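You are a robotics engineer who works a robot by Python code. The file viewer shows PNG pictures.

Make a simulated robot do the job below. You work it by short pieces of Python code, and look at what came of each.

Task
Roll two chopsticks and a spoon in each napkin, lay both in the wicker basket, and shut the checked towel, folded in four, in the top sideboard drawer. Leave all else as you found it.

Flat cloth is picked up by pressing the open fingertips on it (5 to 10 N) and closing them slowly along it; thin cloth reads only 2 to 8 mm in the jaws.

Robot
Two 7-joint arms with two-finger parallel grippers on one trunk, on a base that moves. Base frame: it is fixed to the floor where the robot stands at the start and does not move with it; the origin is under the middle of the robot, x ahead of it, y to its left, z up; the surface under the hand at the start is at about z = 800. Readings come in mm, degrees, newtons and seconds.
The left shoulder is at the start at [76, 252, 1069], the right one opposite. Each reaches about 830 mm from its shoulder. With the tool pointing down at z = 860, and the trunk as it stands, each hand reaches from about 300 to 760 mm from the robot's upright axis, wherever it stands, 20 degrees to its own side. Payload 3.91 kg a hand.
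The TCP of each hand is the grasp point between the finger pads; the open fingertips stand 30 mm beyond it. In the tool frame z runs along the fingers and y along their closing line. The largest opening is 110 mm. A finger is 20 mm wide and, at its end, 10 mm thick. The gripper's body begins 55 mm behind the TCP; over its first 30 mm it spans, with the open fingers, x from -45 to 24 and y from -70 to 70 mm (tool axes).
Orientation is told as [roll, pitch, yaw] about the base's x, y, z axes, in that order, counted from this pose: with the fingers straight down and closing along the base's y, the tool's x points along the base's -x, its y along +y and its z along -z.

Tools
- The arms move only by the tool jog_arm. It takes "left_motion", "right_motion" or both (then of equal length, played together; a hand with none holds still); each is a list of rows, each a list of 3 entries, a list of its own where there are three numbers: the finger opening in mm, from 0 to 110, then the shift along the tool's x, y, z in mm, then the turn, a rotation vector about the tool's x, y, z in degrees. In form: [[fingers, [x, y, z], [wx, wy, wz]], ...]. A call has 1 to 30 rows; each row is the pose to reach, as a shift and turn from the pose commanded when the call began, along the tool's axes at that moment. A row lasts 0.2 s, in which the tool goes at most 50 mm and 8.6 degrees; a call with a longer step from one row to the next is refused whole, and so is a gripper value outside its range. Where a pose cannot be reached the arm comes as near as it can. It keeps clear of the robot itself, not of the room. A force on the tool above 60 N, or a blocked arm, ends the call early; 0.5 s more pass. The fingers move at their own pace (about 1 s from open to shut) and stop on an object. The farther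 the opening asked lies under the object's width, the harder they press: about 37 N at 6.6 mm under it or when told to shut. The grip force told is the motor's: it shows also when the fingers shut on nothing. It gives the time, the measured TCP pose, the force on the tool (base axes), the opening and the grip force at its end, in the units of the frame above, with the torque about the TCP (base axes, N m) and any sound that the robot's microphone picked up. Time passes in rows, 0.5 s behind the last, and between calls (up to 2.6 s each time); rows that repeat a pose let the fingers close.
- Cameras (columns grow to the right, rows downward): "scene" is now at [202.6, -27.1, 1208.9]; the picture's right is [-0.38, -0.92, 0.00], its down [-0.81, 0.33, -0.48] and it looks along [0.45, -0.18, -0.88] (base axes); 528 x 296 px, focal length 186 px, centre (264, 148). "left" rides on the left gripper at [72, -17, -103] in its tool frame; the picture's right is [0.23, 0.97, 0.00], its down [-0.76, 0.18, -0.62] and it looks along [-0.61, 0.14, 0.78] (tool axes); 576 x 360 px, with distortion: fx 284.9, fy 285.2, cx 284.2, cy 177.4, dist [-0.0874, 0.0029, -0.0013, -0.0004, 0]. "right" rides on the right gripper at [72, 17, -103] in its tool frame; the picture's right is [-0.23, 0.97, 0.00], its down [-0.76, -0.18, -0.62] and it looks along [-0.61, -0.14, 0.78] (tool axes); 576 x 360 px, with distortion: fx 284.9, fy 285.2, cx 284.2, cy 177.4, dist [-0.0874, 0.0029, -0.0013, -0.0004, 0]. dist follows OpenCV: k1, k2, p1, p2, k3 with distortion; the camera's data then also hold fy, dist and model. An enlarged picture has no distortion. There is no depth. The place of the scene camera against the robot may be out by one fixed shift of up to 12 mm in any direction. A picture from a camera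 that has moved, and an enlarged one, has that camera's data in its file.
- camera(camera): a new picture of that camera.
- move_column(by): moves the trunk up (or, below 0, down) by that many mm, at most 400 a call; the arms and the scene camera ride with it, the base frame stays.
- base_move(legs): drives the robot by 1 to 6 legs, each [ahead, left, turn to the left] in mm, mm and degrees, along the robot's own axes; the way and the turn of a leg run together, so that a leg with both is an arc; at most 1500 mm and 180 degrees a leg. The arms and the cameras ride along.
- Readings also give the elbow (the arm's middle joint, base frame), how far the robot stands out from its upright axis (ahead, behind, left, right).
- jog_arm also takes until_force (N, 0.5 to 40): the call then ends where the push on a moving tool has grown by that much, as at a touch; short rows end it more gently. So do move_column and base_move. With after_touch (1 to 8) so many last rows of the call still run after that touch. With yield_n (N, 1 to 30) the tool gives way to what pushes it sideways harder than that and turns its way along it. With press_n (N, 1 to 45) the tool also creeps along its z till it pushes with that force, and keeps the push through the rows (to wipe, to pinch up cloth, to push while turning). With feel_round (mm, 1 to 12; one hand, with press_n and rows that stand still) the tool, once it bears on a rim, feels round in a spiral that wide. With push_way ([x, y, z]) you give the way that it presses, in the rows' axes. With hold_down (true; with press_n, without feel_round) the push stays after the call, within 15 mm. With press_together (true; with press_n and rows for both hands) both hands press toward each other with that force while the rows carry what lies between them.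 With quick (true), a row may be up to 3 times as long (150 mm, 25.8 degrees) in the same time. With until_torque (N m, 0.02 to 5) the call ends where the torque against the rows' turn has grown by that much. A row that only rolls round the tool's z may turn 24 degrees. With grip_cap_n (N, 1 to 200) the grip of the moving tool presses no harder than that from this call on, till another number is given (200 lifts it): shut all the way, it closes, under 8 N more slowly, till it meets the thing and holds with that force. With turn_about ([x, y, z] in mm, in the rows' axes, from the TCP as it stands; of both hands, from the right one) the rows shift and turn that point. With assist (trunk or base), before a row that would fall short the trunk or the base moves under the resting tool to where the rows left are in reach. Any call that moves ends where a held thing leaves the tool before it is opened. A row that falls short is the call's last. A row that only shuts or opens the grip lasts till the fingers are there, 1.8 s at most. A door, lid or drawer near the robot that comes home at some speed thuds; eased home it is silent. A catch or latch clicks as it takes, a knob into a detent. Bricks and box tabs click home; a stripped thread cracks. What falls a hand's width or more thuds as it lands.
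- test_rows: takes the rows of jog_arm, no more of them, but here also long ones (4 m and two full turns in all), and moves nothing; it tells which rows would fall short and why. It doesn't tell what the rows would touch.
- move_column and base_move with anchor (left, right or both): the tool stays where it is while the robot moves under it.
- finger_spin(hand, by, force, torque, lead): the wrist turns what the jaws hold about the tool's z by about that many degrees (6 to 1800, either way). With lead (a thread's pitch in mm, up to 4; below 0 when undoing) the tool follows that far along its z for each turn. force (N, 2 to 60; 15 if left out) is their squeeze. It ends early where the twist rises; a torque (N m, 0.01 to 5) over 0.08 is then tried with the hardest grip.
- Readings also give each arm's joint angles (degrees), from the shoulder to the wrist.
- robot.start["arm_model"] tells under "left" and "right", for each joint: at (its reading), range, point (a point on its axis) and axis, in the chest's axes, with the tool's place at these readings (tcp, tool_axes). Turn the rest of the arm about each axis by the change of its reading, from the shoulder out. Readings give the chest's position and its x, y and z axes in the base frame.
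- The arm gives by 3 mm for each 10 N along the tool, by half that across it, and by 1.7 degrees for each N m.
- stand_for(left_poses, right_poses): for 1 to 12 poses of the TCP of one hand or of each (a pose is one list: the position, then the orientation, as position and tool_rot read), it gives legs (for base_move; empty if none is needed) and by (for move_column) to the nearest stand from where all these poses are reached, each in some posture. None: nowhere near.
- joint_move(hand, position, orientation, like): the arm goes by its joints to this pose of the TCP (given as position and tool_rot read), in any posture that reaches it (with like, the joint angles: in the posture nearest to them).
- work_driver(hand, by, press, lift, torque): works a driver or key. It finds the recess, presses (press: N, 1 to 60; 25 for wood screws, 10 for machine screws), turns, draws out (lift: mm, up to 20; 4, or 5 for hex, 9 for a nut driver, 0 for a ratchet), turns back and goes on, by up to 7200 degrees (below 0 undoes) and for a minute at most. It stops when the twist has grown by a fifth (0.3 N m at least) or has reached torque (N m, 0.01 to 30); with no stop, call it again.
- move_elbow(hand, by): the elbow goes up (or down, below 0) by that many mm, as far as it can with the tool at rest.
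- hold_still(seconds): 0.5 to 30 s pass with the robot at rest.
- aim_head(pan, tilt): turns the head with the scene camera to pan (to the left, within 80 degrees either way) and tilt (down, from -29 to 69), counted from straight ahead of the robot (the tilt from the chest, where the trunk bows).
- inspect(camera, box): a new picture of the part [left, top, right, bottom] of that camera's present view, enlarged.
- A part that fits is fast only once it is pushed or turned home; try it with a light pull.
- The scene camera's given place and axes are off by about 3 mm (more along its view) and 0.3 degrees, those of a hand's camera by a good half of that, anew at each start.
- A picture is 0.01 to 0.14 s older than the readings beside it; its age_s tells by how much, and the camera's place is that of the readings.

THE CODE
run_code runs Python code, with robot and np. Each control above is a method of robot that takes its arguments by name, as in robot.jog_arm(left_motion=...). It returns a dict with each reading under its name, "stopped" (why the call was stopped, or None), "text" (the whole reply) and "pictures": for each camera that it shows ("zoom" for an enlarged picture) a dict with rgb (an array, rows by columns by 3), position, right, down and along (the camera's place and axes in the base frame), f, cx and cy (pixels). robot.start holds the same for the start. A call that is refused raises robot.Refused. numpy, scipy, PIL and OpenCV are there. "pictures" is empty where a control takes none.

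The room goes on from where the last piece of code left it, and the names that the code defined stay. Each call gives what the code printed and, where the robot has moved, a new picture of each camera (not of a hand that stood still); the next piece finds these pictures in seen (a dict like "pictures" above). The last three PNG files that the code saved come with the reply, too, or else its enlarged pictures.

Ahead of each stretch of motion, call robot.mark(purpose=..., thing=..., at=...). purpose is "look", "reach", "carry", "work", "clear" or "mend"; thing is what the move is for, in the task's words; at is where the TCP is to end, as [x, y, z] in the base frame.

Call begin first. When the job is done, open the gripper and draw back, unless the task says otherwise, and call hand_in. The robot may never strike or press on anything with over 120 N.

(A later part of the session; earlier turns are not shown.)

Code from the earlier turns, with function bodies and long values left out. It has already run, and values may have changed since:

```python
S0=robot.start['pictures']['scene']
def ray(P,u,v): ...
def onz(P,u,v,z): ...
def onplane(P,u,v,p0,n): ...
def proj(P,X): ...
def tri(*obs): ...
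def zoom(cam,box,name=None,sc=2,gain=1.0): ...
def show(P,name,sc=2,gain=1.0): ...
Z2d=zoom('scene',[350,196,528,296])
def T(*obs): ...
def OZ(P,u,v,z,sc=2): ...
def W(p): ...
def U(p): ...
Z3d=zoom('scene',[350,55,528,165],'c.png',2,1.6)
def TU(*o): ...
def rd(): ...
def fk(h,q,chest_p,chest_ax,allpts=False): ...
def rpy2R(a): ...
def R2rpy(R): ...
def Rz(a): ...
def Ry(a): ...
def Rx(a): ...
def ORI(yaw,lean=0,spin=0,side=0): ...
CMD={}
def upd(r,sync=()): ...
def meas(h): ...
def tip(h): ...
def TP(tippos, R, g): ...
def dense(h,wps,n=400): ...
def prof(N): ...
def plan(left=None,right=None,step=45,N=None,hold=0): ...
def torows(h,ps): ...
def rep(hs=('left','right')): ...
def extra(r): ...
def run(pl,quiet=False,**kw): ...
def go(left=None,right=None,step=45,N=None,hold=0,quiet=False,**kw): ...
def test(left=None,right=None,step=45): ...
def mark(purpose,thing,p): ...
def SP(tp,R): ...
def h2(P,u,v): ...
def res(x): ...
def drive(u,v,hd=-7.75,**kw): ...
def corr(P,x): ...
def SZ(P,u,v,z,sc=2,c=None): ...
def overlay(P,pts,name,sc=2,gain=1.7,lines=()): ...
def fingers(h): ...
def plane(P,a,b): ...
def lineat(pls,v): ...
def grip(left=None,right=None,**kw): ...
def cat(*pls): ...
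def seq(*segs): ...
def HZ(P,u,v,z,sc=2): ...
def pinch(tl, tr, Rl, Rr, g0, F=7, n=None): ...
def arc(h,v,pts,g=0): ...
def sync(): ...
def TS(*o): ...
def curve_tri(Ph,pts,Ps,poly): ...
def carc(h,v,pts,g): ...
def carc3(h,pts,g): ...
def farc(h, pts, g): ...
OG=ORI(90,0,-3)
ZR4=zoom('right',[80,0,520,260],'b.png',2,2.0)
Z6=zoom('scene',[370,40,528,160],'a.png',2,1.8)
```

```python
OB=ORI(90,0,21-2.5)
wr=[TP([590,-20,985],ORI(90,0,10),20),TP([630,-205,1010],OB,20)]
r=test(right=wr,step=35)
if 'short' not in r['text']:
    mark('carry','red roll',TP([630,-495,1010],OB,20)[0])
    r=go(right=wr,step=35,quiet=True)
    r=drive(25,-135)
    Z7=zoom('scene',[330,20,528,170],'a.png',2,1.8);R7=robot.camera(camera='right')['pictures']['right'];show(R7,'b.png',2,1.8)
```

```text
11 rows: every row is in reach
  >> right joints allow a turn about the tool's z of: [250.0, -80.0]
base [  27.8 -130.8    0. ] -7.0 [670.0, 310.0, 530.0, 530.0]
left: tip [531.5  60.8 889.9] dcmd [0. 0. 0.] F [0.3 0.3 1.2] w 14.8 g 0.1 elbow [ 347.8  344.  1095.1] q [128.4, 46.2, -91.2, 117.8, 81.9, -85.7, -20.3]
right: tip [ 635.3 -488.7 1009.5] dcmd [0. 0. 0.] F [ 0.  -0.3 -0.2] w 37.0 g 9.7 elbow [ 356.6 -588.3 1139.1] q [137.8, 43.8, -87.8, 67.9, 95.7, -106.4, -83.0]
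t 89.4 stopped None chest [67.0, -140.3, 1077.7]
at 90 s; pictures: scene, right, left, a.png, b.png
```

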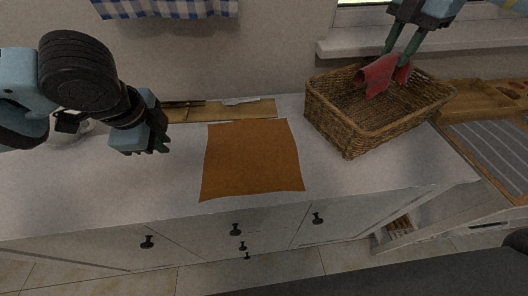

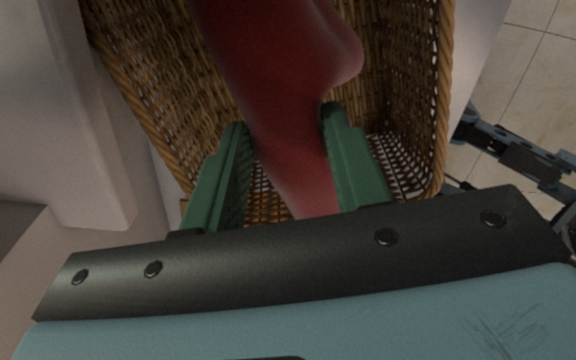

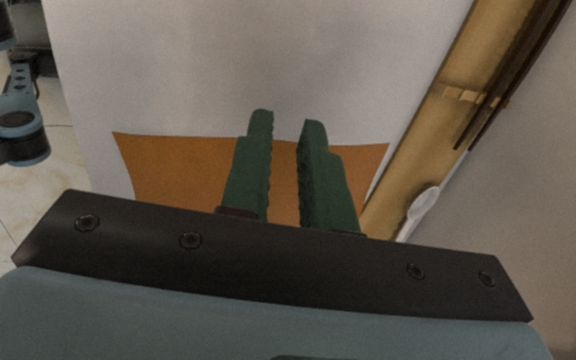

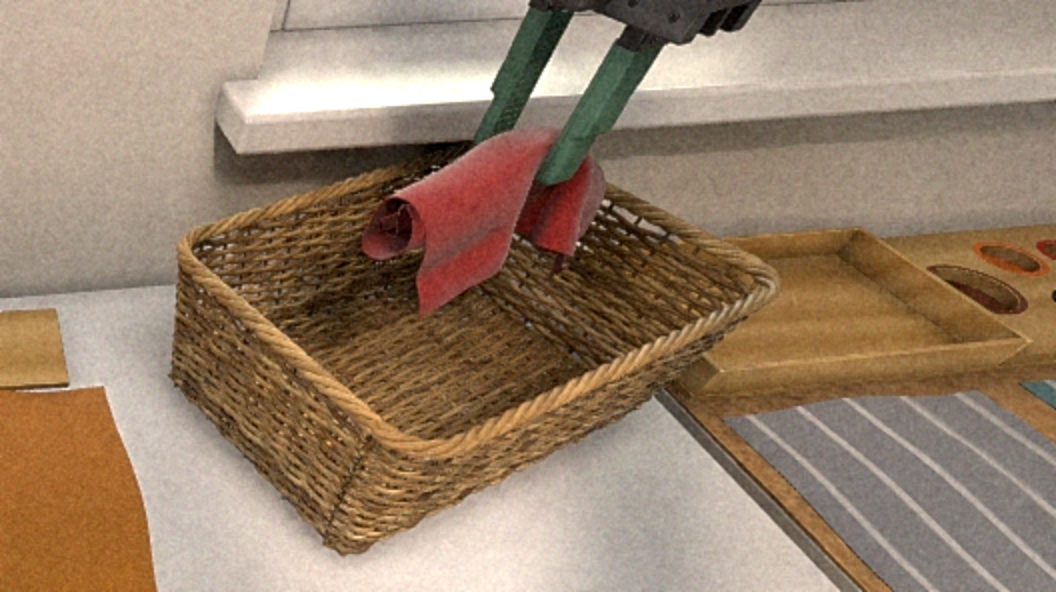

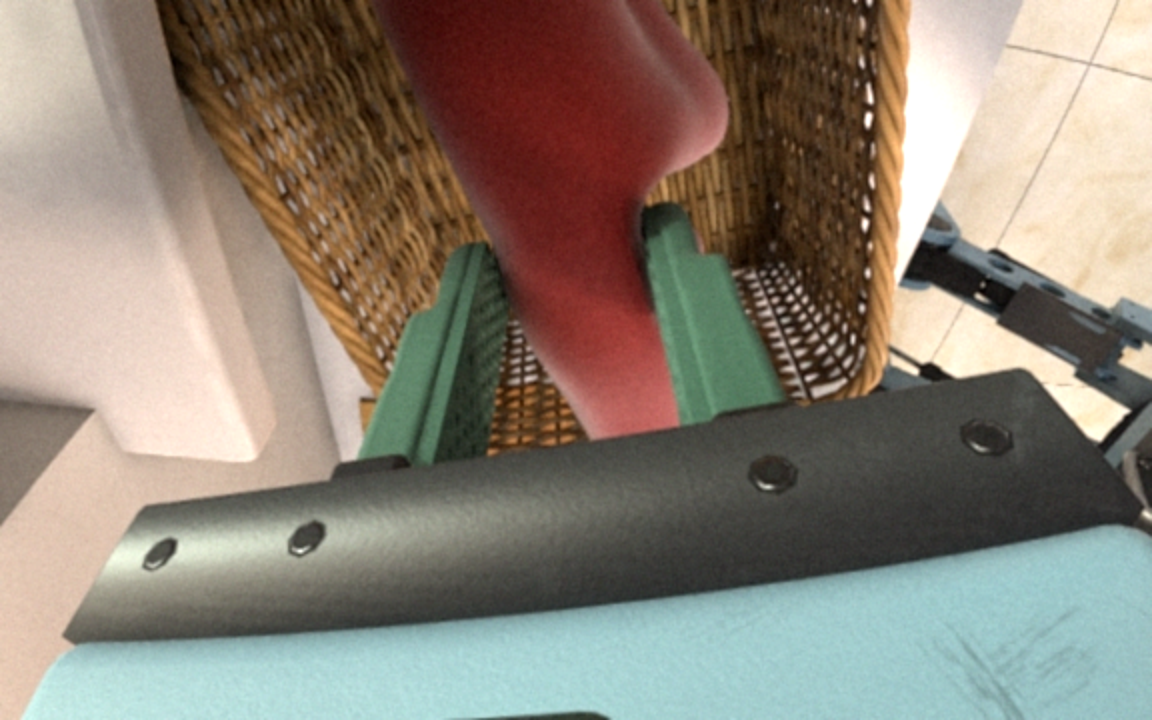

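```python
Z7['hd']=-7.0
print('FL',TS((Z7,183,247),(Z3d,268,140),(Z6,415,170)))
print('NL',TS((Z7,420,446),(Z3d,690,440)))
print('NR',TS((Z7,770,280),(S0,1415*2/3,70*2/3)))
print('foot FL',TS((Z7,170,374),(Z3d,192,320),(Z6,334,332)),'foot NL',TS((Z7,335,552),(Z6,605,530)))
print('sill',TS((Z7,243,122),(Z2d,232,88)),TS((Z7,238,152),(Z2d,228,134),(Z3d,345,22)))
print('R cam rim',[HZ(R7,u,v,922) for u,v in[(190,90),(385,390),(897,0),(875,370)]])
print('floor',[HZ(R7,u,v,808) for u,v in[(775,0),(772,255),(735,265)]],[SZ(Z7,u,v,808) for u,v in[(487,290),(590,368)]])
Zc=zoom('scene',[385,50,445,104],'a.png',2,2.0)
print('roll ends',TS((Z7,420,316),(R7,0,0)))
```

```text
FL (array([ 685.8, -307.8,  932.2]), [1.8, 1.1, 2.1])
NL (array([ 453.8, -361.1,  959.8]), [3.2, 3.2])
NR (array([ 580.1, -674. ,  942.7]), [2.3, 2.3])
foot FL (array([ 681.3, -319. ,  810.9]), [1.1, 2.5, 1.4]) foot NL (array([ 494.1, -387.2,  809.4]), [1.4, 1.4])
sill (array([ 741.8, -355.3,  990. ]), [0.6, 0.6]) (array([ 743.3, -357.1,  965.9]), [1.3, 1.7, 1.2])
R cam rim [array([ 780.9, -502.1,  922. ]), array([ 720.1, -356. ,  922. ]), array([ 527.4, -555.5,  922. ]), array([ 466.8, -393.5,  922. ])]
floor [array([ 533.3, -542. ,  808. ]), array([ 490.9, -395.8,  808. ]), array([ 513.7, -385.8,  808. ])] [array([ 762.5, -648.8,  808. ]), array([ 648.5, -680.3,  808. ])]
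roll ends (array([ 782.8, -547.2,  874. ]), [83.5, 83.5])
at 90 s; pictures: a.png
```

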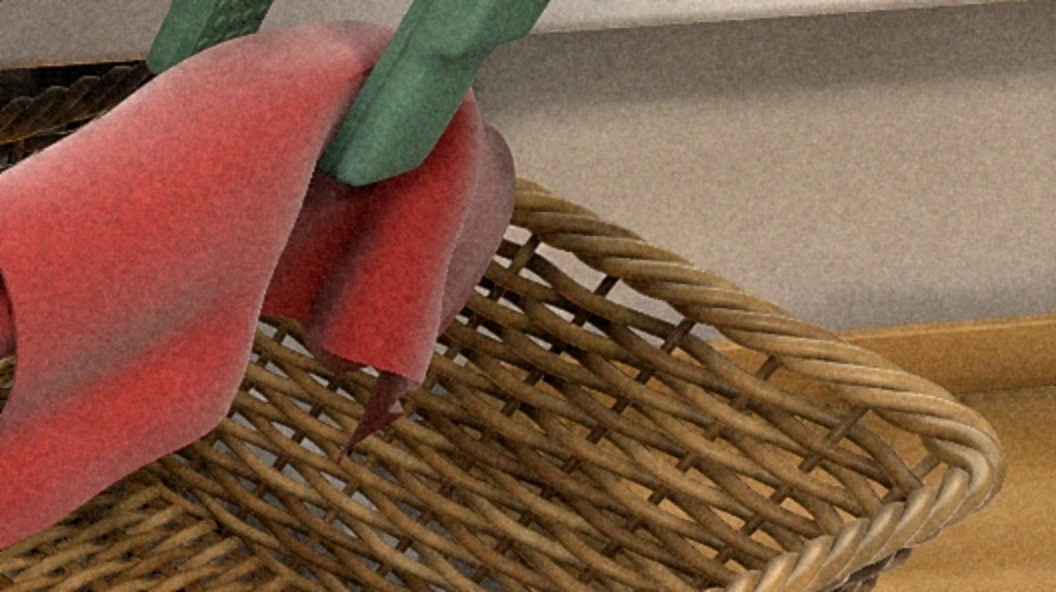

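```python
BC=np.array([639,-502.]);Ba=np.array([.36,-.933]);Bb=np.array([.933,.36])
def BP(a,b,z,ln,g,sp=19):
    p=BC+a*Ba+b*Bb;return TP([p[0],p[1],z],ORI(90,ln,sp),g)
wr=[BP(-23,8,925,10,20),BP(-23,44,893,20,20),BP(-23,57,868,22,20),BP(-23,50,850,20,20),BP(-23,39,836,15,20)]
r=test(right=wr+[BP(-23,28,812,8,20)],step=26)
if 'short' not in r['text']:
    mark('carry','red roll',BP(-23,28,815,8,20)[0])
    r=go(right=wr,step=26)
    Zc=zoom('scene',[300,50,460,165],'a.png',2,2.0);R7=robot.camera(camera='right')['pictures']['right'];show(R7,'b.png',2,2.0)
```

```text
12 rows: every row is in reach
  >> right joints allow a turn about the tool's z of: [250.0, -90.0]
right: tip [ 667.4 -466.   836.7] dcmd [0.4 0.4 0.7] F [ 0.6 -0.1  2. ] w 37.0 g 10.2 elbow [ 337.  -621.2 1055. ] q [118.4, 51.5, -87.9, 82.7, 84.7, -74.4, -76.8]
t 92.7 stopped None chest [66.8, -139.9, 1078.6]
at 95 s; pictures: scene, right, a.png, b.png
```

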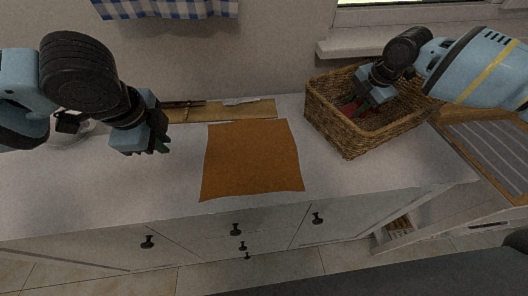

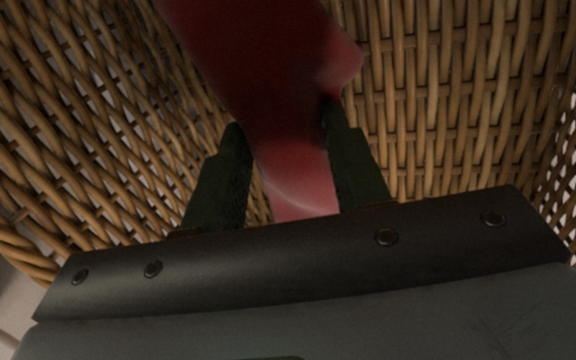

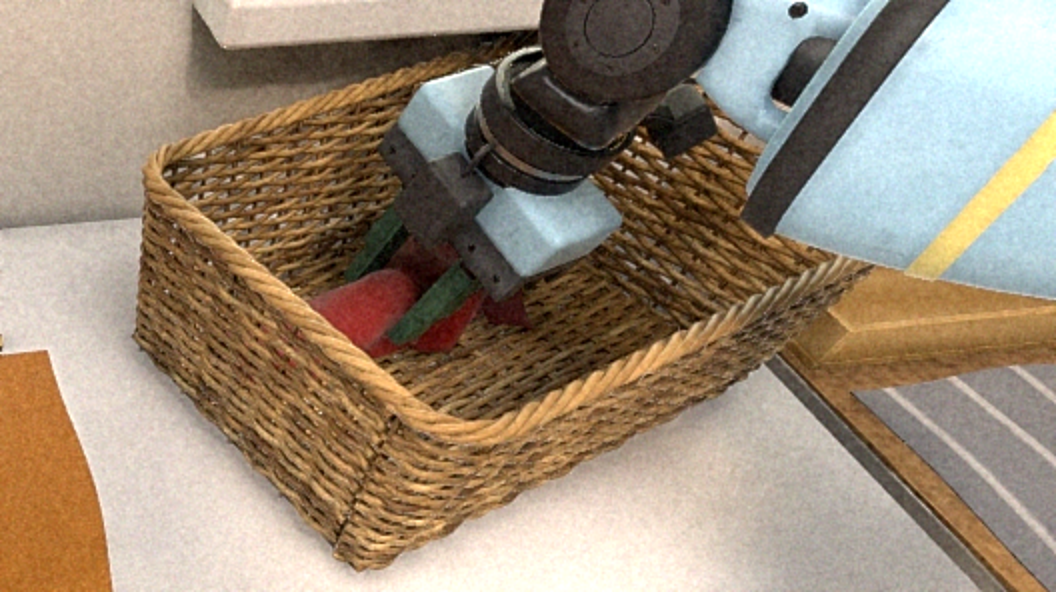

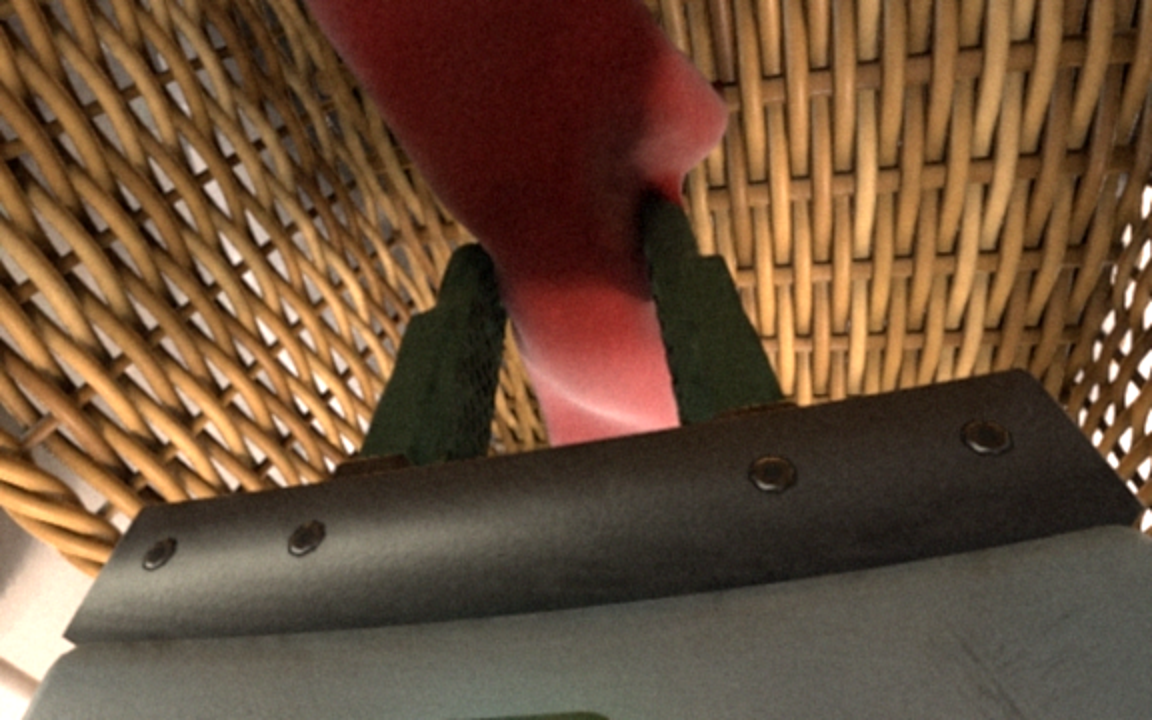

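```python
Zc=zoom('scene',[335,85,395,125],'a.png',2,2.6)
Zc['hd']=-7
for z in(812,822,835):print(z,[((SZ(Zc,u,v,z)[:2]-BC)@np.array([Ba,Bb]).T).round() for u,v in[(700,330),(600,300)]])
```

```text
812 [array([90., 17.]), array([78., 36.])]
822 [array([76., 11.]), array([64., 29.])]
835 [array([58.,  3.]), array([47., 21.])]
at 95 s; pictures: a.png
```

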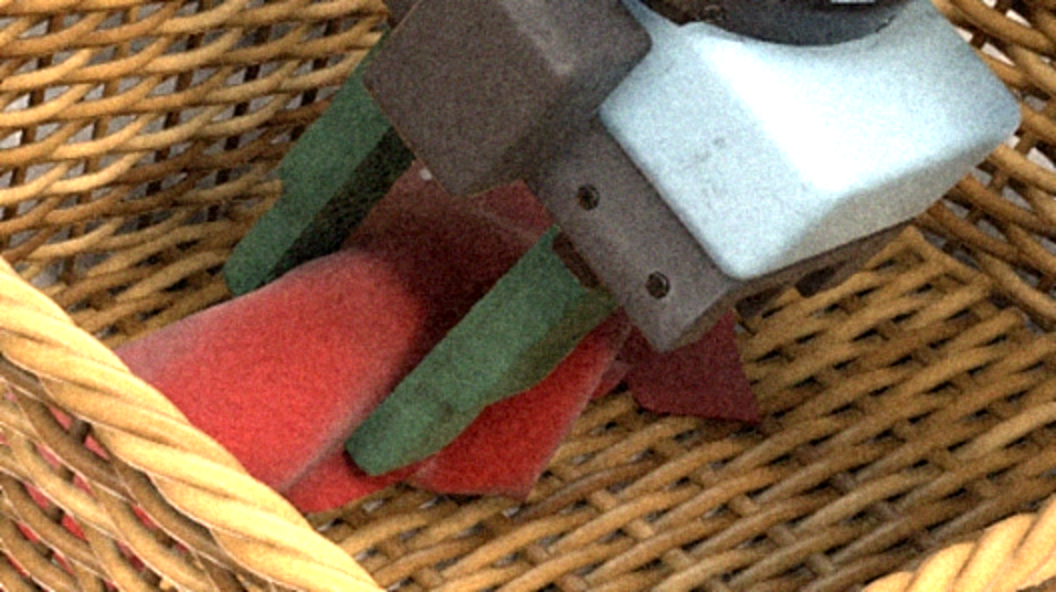

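```python
mark('carry','red roll',BP(-23,-42,818,-10,20)[0])
r=go(right=[BP(-23,10,838,8,20),BP(-23,-20,836,-2,20),BP(-23,-40,830,-10,20)],step=20)
r=go(right=[BP(-23,-43,808,-10,20)],N=6,until_force=2.5)
Zc=zoom('scene',[300,50,460,165],'a.png',2,2.0);R7=robot.camera(camera='right')['pictures']['right'];show(R7,'b.png',2,2.0)
```

```text
>> right joints allow a turn about the tool's z of: [250.0, -90.0]
right: tip [ 593.3 -494.4  832.9] dcmd [-0.2  0.5  3. ] F [1.5 0.1 5.6] w 37.0 g 11.1 elbow [ 348.4 -610.6 1065.1] q [121.9, 48.8, -93.0, 78.4, 92.4, -96.6, -79.0]
t 97.4 stopped None chest [66.7, -139.8, 1077.6]
  >> right joints allow a turn about the tool's z of: [250.0, -90.0] | stopped in row 2 (right hand): the force on the tool changed by as much as was asked; the commanded pose now lies on the row's line, as far along as the tool got
right: tip [ 593.8 -494.4  832. ] dcmd [0. 0. 0.] F [0.2 0.4 0.3] w 36.7 g 11.2 elbow [ 349.3 -609.4 1064. ] q [121.7, 48.6, -92.8, 78.0, 92.4, -96.9, -79.2]
t 98.6 stopped stopped in row 2 (right hand): the force on the tool changed by as much as was asked; the commanded pose now lies on the row's line, as far along as the tool got chest [67.0, -140.0, 1077.6]
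at 99 s; pictures: scene, right, a.png, b.png
```

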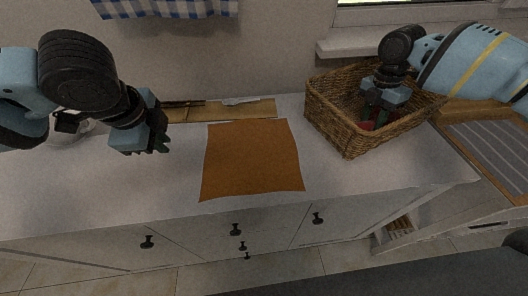

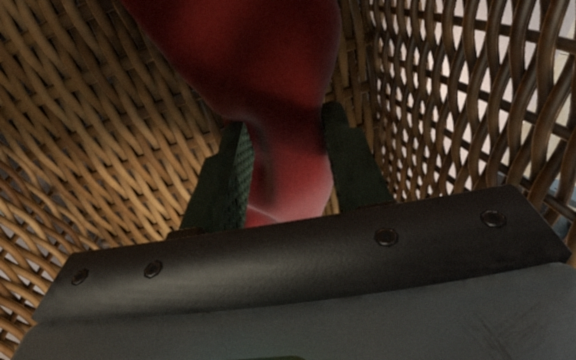

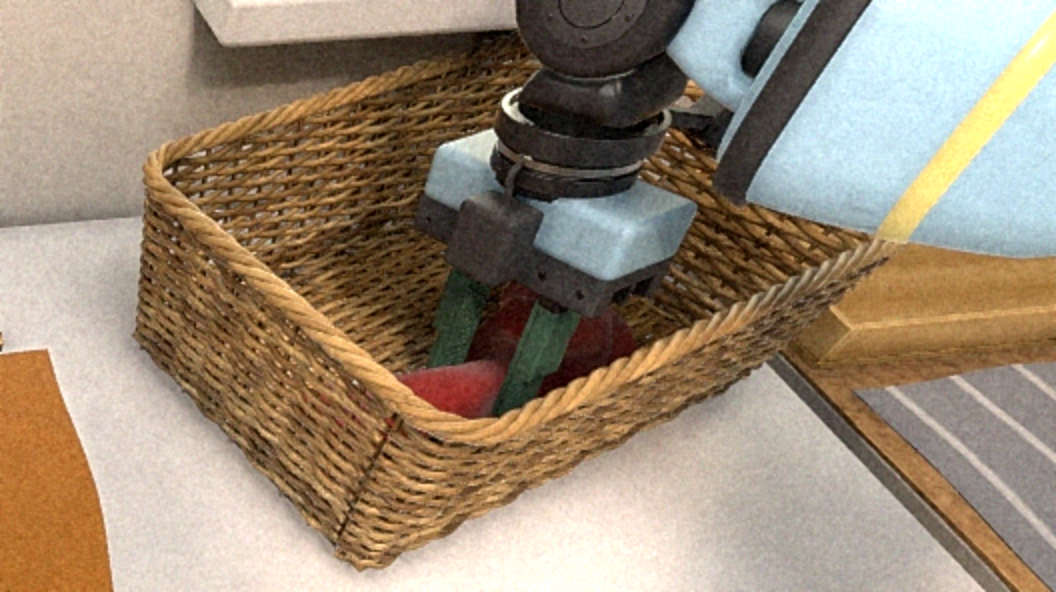

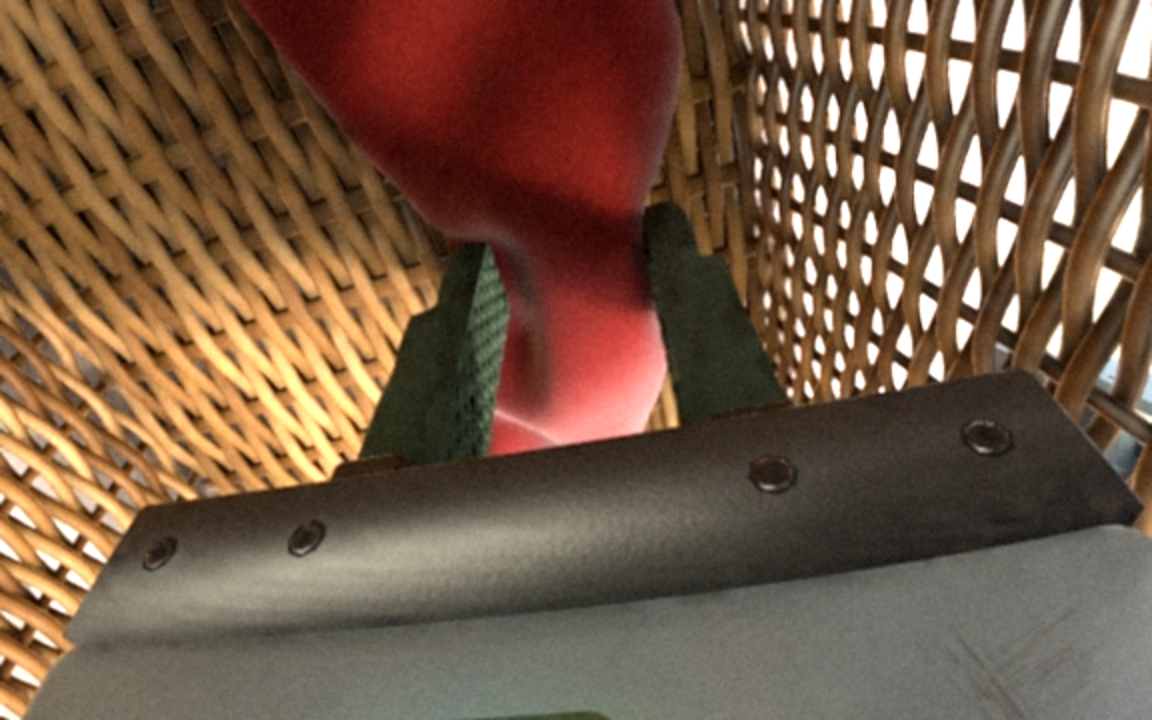

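```python
mark('clear','red roll',BP(-30,-20,965,5,58)[0])
pl=seq(dict(right=[BP(-23,-41,833,-8,60)],N=2,hold=1),dict(right=[BP(-23,-38,875,-6,60),BP(-40,-20,965,4,40)],step=40))
r=run(pl,grip_cap_n=200)
Zc=zoom('scene',[330,80,440,150],'a.png',2,2.2);R7=robot.camera(camera='right')['pictures']['right'];show(R7,'b.png',2,2.0)
```

```text
>> right joints allow a turn about the tool's z of: [240.0, -90.0]
right: tip [ 605.2 -471.5  965.3] dcmd [-0.8  0.5  0.3] F [0.1 0.1 0.1] w 39.8 g 0.0 elbow [ 330.2 -624.2 1111.2] q [132.6, 52.2, -85.5, 86.2, 94.5, -99.4, -73.6]
t 100.8 stopped None chest [67.0, -140.1, 1077.5]
at 101 s; pictures: scene, right, a.png, b.png
```

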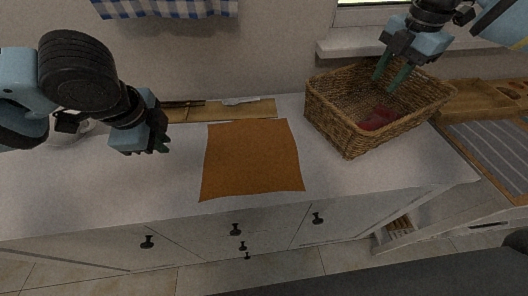

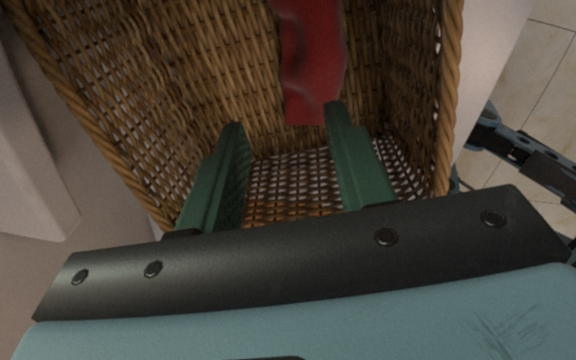

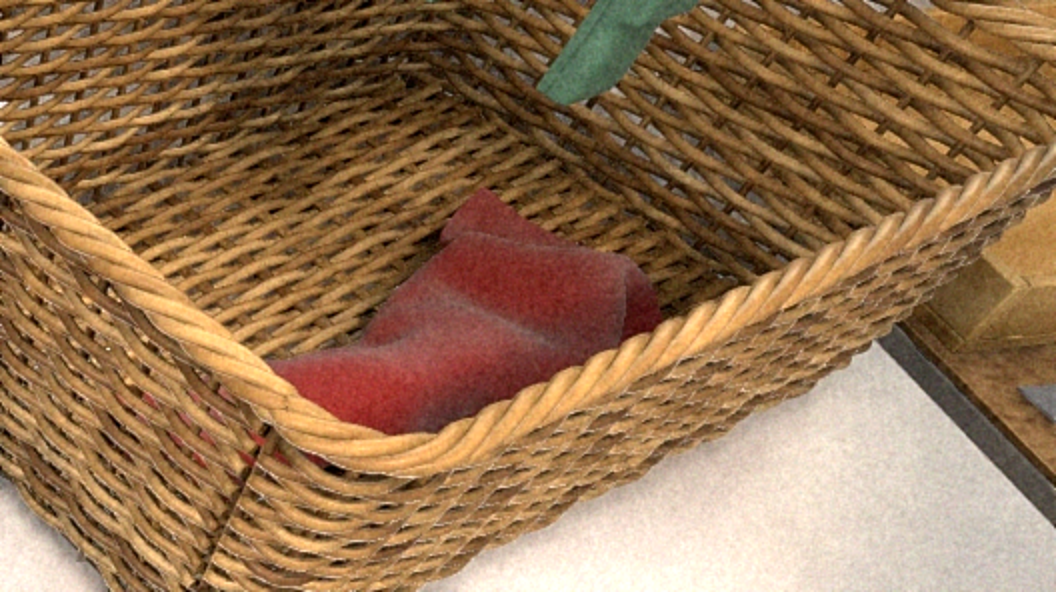

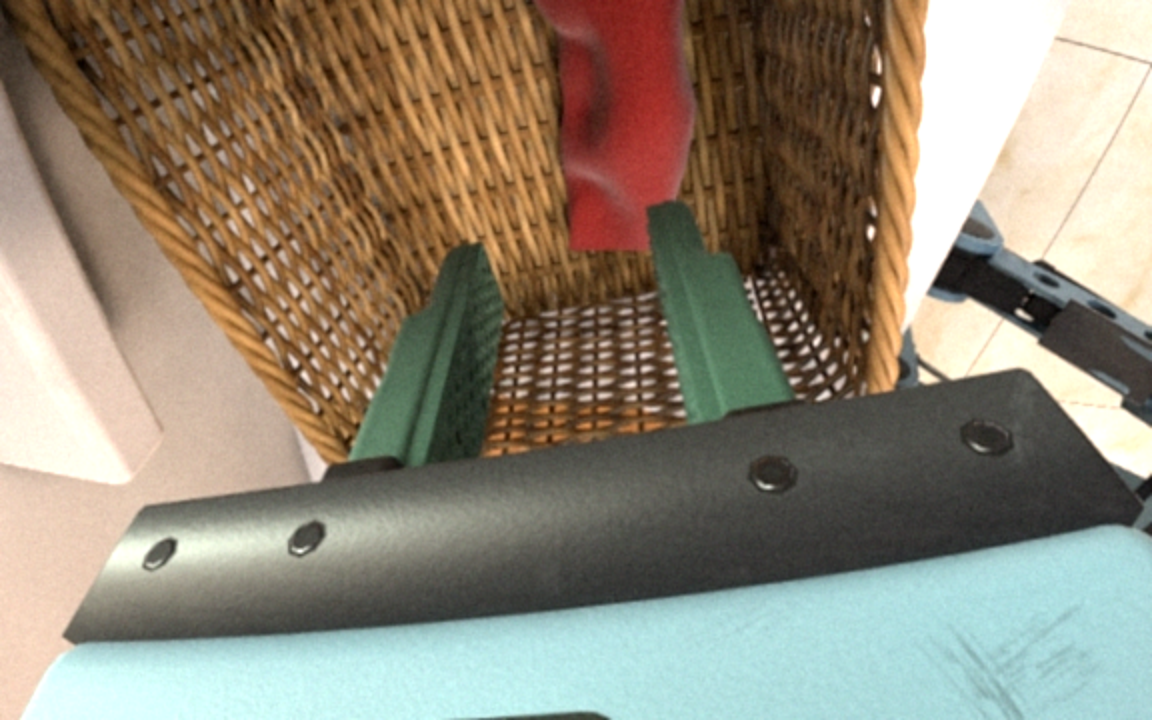

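```python
Zc['hd']=-7
def AB(p): return ((np.array(p)[:2]-BC)@np.array([Ba,Bb]).T).round()
for z in(818,830,845):print(z,[AB(SZ(Zc,u,v,z)) for u,v in[(485,188),(440,235),(400,285),(355,345),(660,305),(628,257),(620,340)]])
print([AB(HZ(R7,u,v,825)) for u,v in[(570,250),(650,250),(562,140),(692,120),(560,40),(535,0),(682,0)]])
print('floor',[AB(HZ(R7,u,v,815)) for u,v in[(765,0),(765,260),(510,322),(440,320)]],[AB(SZ(Zc,u,v,815)) for u,v in[(440,75),(600,190),(760,280)]])
Zd=zoom('scene',[362,96,406,130],'a.png',2,2.8)
```

```text
818 [array([112.,  27.]), array([72., 14.]), array([34.,  1.]), array([ -7., -15.]), array([114., -55.]), array([127., -30.]), array([ 84., -60.])]
830 [array([94., 19.]), array([55.,  7.]), array([19., -6.]), array([-21., -21.]), array([ 97., -60.]), array([109., -36.]), array([ 68., -66.])]
845 [array([72.,  9.]), array([35., -2.]), array([  0., -15.]), array([-38., -29.]), array([ 75., -67.]), array([ 87., -44.]), array([ 47., -72.])]
[array([-109.,    8.]), array([-118.,  -33.]), array([-51.,  -4.]), array([-56., -65.]), array([ -8., -15.]), array([10., -9.]), array([ -6., -69.])]
floor [array([ -15., -104.]), array([-144.,  -94.]), array([-153.,   60.]), array([-142.,  103.])] [array([162.,  93.]), array([157.,   5.]), array([166., -62.])]
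at 101 s; pictures: a.png
```

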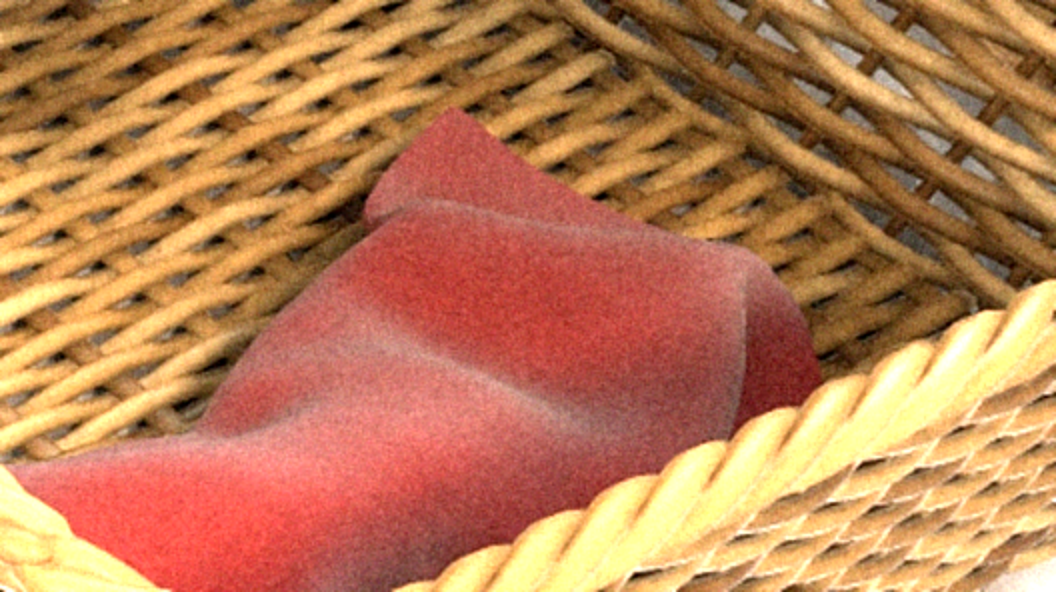

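```python
def BP2(a,b,z,ln,side,g,sp=21):
    p=BC+a*Ba+b*Bb;return TP([p[0],p[1],z],ORI(90,ln,sp,side),g)
w=BP2(105,-22,925,0,0,100);print(w[1][:,2],BP2(0,0,0,0,-15,0)[1][:,2])
r=test(right=[w])
if 'short' not in r['text']:
    mark('mend','red roll',w[0]);r=go(right=[BP2(50,-22,955,2,0,80),w],step=42)
    R7=robot.camera(camera='right')['pictures']['right'];show(R7,'b.png',2,2.0)
    Zd=zoom('right',[180,0,420,190],'a.png',2,2.4)
```

```text
[ 0.  0. -1.] [ 0.093 -0.242 -0.966]
5 rows: every row is in reach
  >> right joints allow a turn about the tool's z of: [270.0, -60.0]
right: tip [ 655.2 -607.8  925.1] dcmd [-1.  -0.   0.1] F [ 0.2  0.8 -0.2] w 100.2 g 0.1 elbow [ 350.1 -606.4 1099.1] q [129.3, 47.8, -88.3, 52.4, 89.6, -98.6, -105.8]
t 102.3 stopped None chest [66.9, -140.0, 1077.6]
at 102 s; pictures: scene, right, b.png, a.png
```

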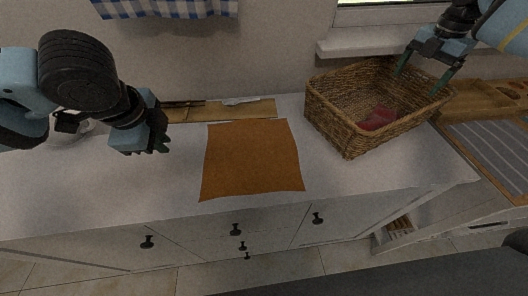

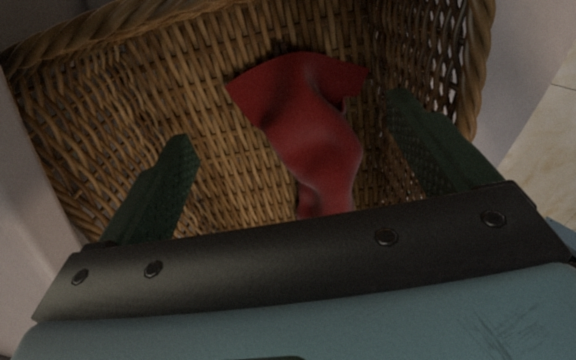

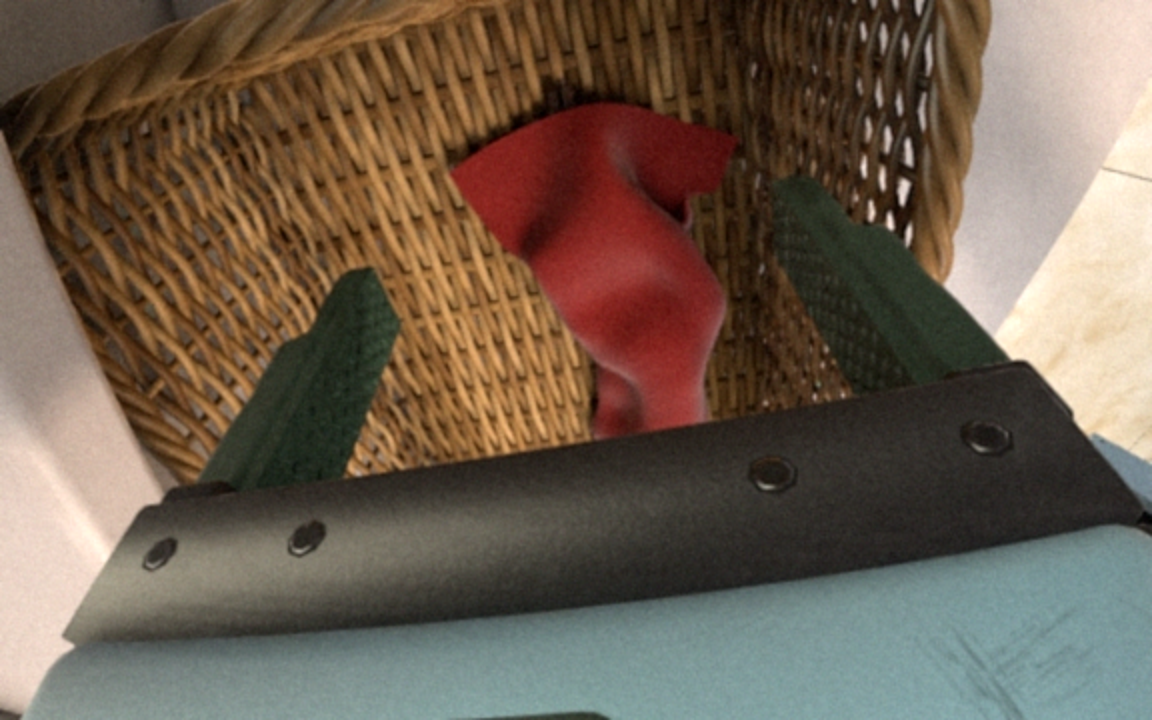

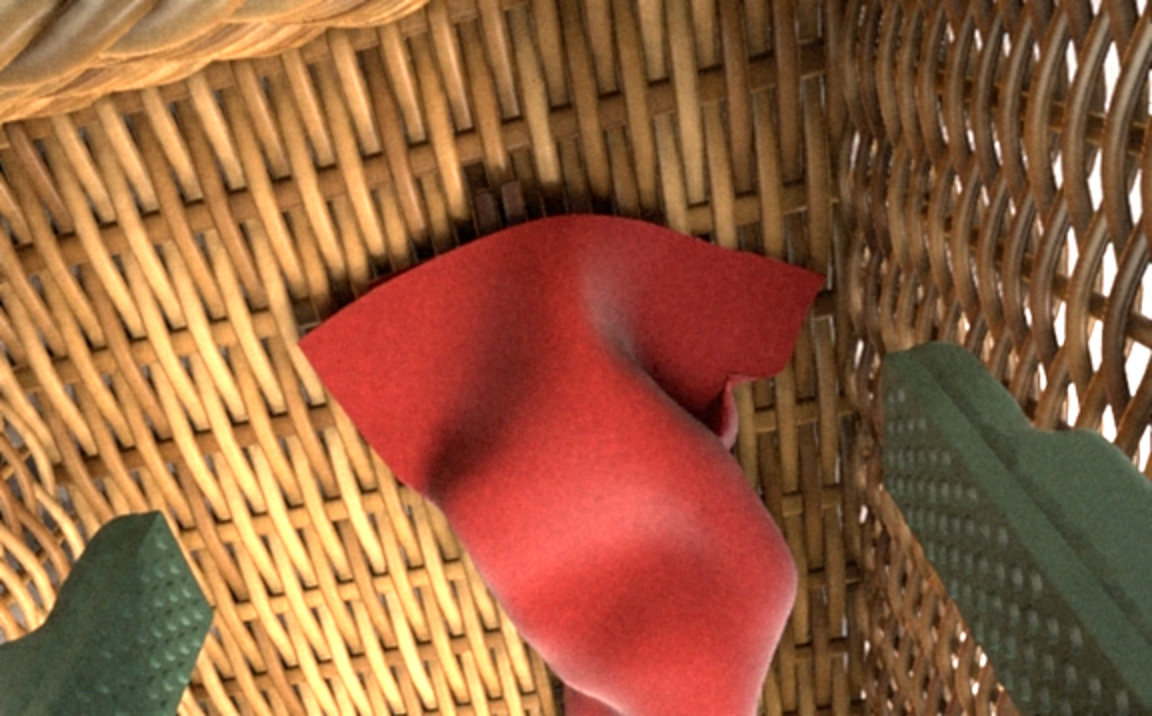

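```python
for z in(818,830):print(z,[AB(HZ(Zd,u,v,z)) for u,v in[(300,342),(430,495),(823,275),(783,372),(730,440),(795,590),(500,190),(590,215),(560,680)]])
print('floor edge',[AB(HZ(Zd,u,v,815)) for u,v in[(830,50),(850,400),(865,690)]])
k=TS((Zd,300,342),(Zc,485,188));print(k,AB(k[0]))
print('rim right',[AB(HZ(R7,u,v,935)) for u,v in[(20,110),(200,40),(330,0),(965,20),(935,250)]])
```

```text
818 [array([102.,  31.]), array([55., 12.]), array([ 89., -92.]), array([ 67., -82.]), array([ 52., -67.]), array([  2., -81.]), array([124., -24.]), array([114., -42.]), array([-15.,  -9.])]
830 [array([105.,  27.]), array([61.,  9.]), array([ 93., -89.]), array([ 73., -80.]), array([ 59., -66.]), array([ 11., -79.]), array([126., -25.]), array([117., -42.]), array([ -5., -11.])]
floor edge [array([133., -96.]), array([ 55., -98.]), array([ -43., -100.])]
(array([ 700.8, -589.9,  823.7]), [2.9, 2.9]) [104.  26.]
rim right [array([179.,  87.]), array([178.,  36.]), array([177.,   7.]), array([ 147., -114.]), array([  94., -114.])]
at 102 s; pictures: none, as the robot has not moved
```

```python
w1=BP2(84,-25,846,0,-14,110);w2=BP2(84,-25,808,0,-14,110)
r=test(right=[BP2(92,-24,890,0,-10,110),w1,w2])
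if 'short' not in r['text']:
    mark('mend','red roll',BP2(84,-25,822,0,-14,110)[0])
    r=go(right=[BP2(92,-24,890,0,-10,110),w1],step=36,quiet=True)
    r=go(right=[w2],N=9,until_force=2.0)
    R7=robot.camera(camera='right')['pictures']['right'];show(R7,'b.png',2,2.4)
    Zc=zoom('scene',[330,70,460,150],'a.png',2,2.2)
```

```text
5 rows: every row is in reach
  >> right joints allow a turn about the tool's z of: [260.0, -80.0]
  >> right joints allow a turn about the tool's z of: [260.0, -80.0] | stopped in row 8 (right hand): the force on the tool changed by as much as was asked; the commanded pose now lies on the row's line, as far along as the tool got
right: tip [ 645.3 -589.4  818.3] dcmd [0. 0. 0.] F [0.  0.  0.6] w 110.0 g 0.1 elbow [ 331.4 -626.1 1060. ] q [121.0, 52.7, -94.8, 74.2, 77.0, -85.0, -87.6]
t 105.5 stopped stopped in row 8 (right hand): the force on the tool changed by as much as was asked; the commanded pose now lies on the row's line, as far along as the tool got chest [67.0, -140.0, 1077.3]
at 105 s; pictures: scene, right, b.png, a.png
```

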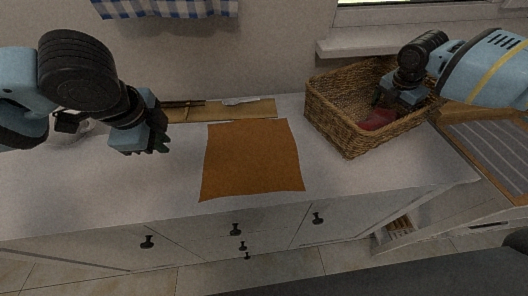

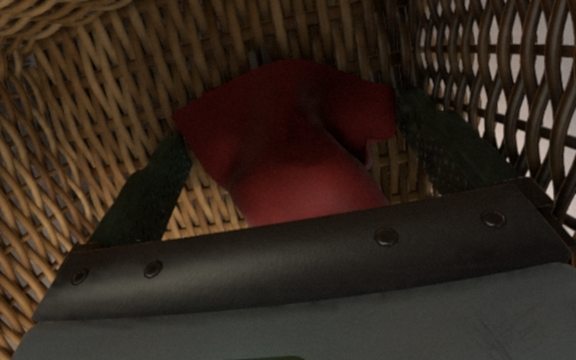

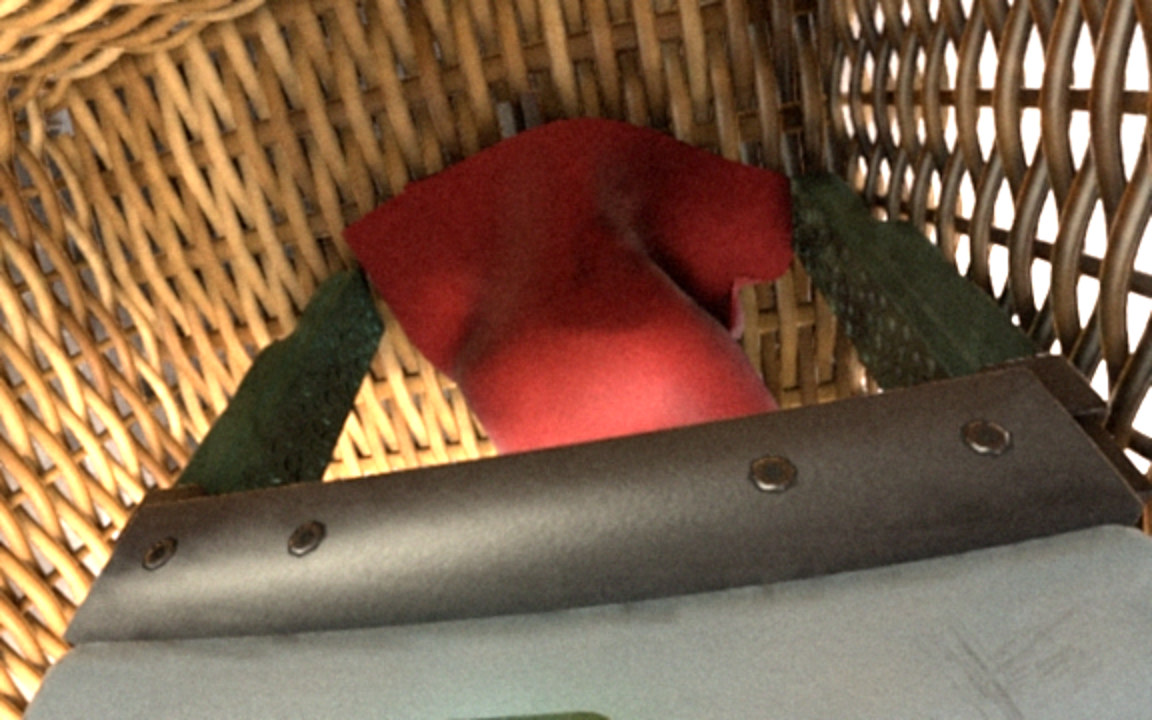

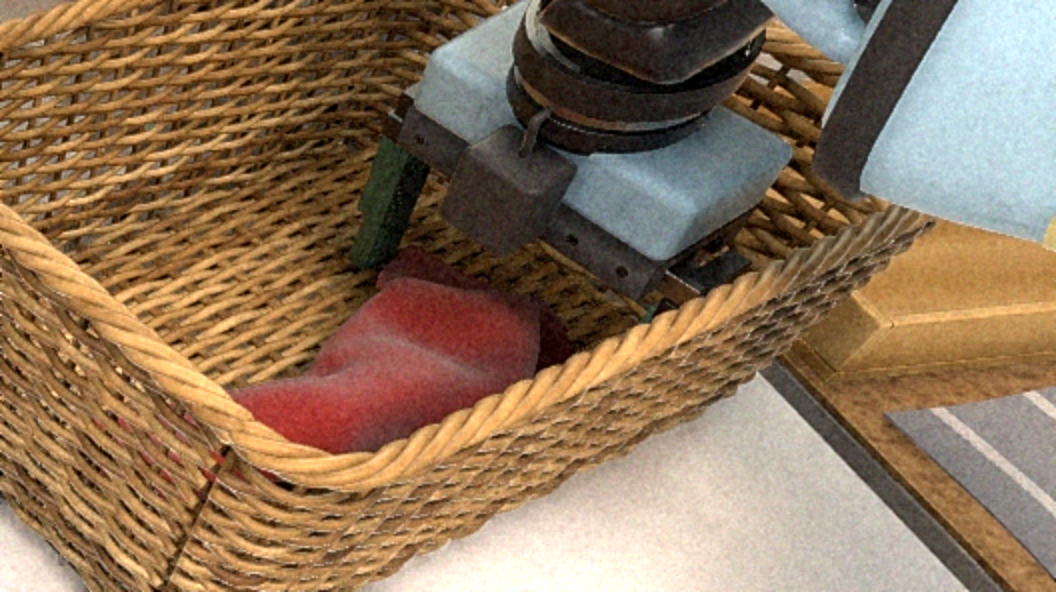

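```python
p,R,_=CMD['right']
pl={'right':[(p+[0,0,-0.3]+np.r_[Bb*(-0.4*i),0],R,g) for i,g in enumerate([100,88,76,64,52,42,35,35])]}
r=run(pl)
R7=robot.camera(camera='right')['pictures']['right'];show(R7,'b.png',2,2.4)
Zc=zoom('scene',[330,70,460,150],'a.png',2,2.2)
```

```text
>> right joints allow a turn about the tool's z of: [260.0, -80.0]
right: tip [ 643.2 -590.   818. ] dcmd [0.5 0.5 0. ] F [0.5 0.5 0.5] w 35.3 g 0.2 elbow [ 329.7 -628.3 1060. ] q [121.0, 53.2, -94.7, 75.1, 76.6, -85.1, -87.2]
t 108.5 stopped None chest [67.1, -140.0, 1077.3]
at 109 s; pictures: scene, right, b.png, a.png
```

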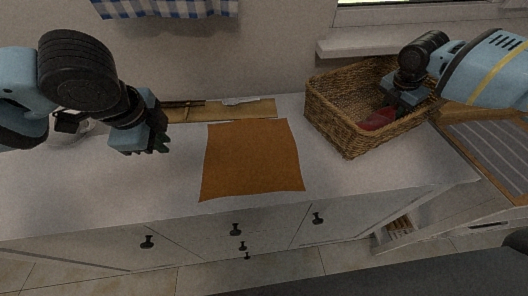

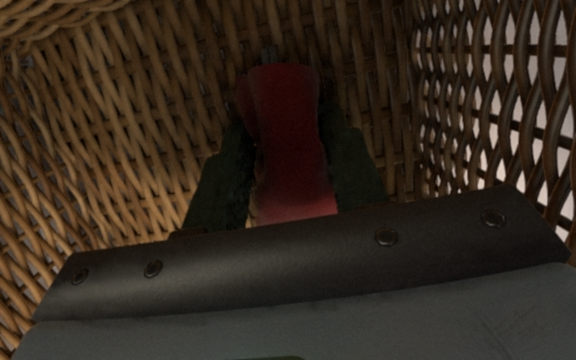

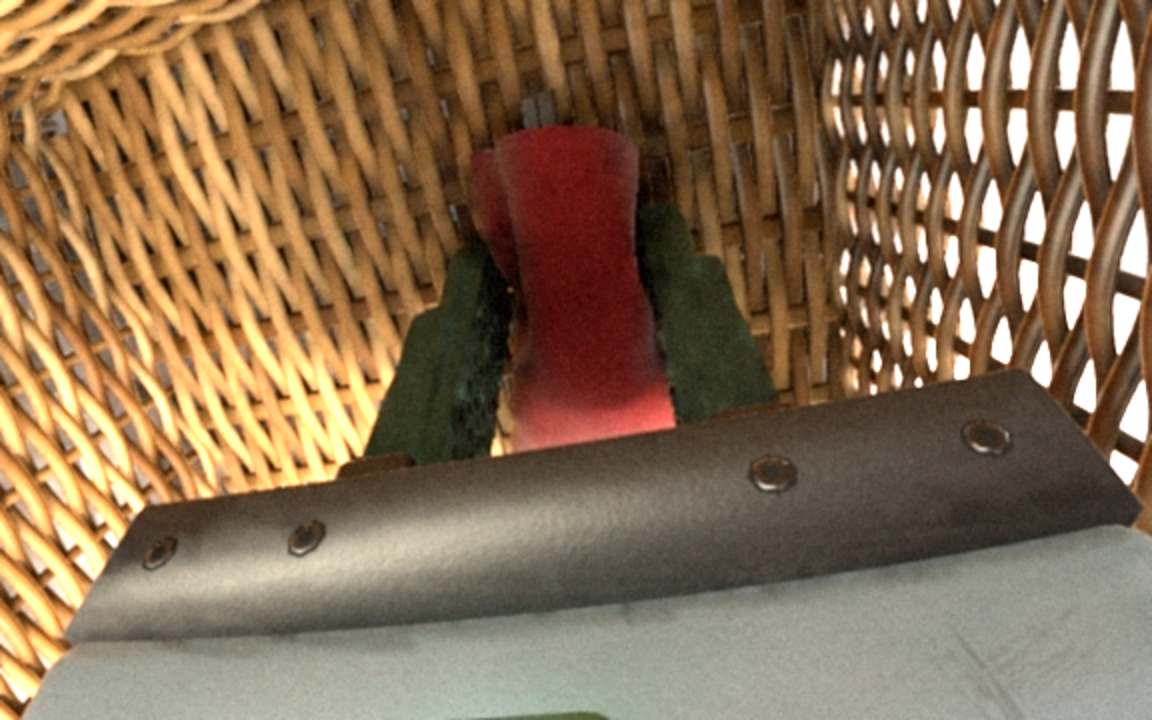

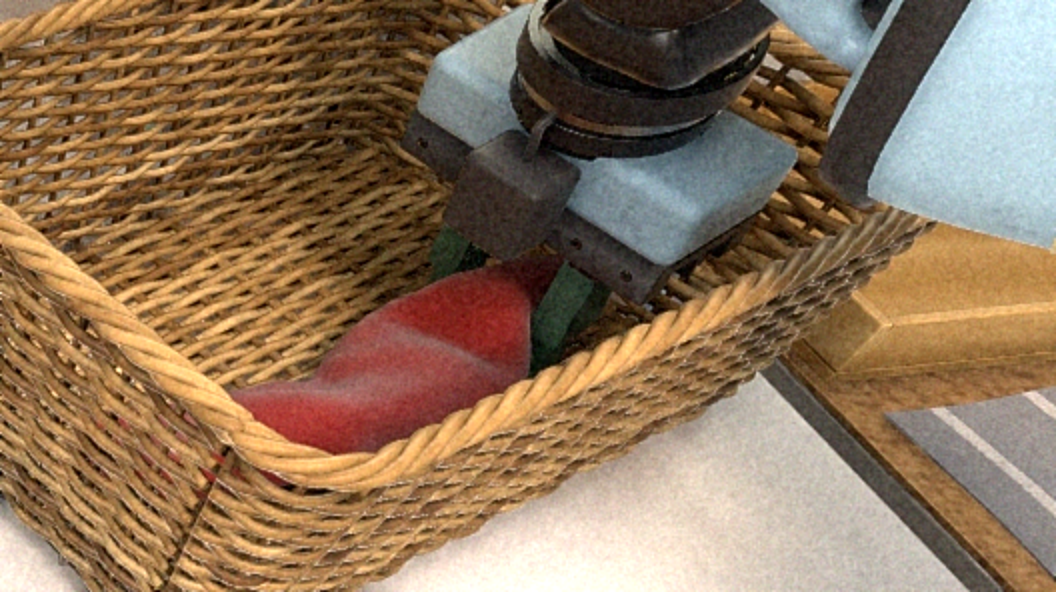

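```python
mark('clear','red roll',BP2(70,-25,965,0,0,56)[0])
pl=seq(dict(right=[BP2(84,-28,824,0,-14,56)],N=2),dict(right=[BP2(86,-27,880,0,-12,56),BP2(80,-22,965,0,-2,40)],step=42))
r=run(pl)
R7=robot.camera(camera='right')['pictures']['right'];show(R7,'b.png',2,2.4)
Zc=zoom('scene',[330,80,440,150],'a.png',2,2.2)
```

```text
>> right joints allow a turn about the tool's z of: [270.0, -70.0]
right: tip [ 646.4 -583.9  965.1] dcmd [-0.9  0.8  0.1] F [0.3 0.2 0. ] w 40.0 g 0.1 elbow [ 344.4 -609.3 1116. ] q [133.6, 48.5, -88.2, 59.9, 89.0, -102.5, -99.5]
t 110.3 stopped None chest [66.9, -140.3, 1076.4]
at 110 s; pictures: scene, right, b.png, a.png
```

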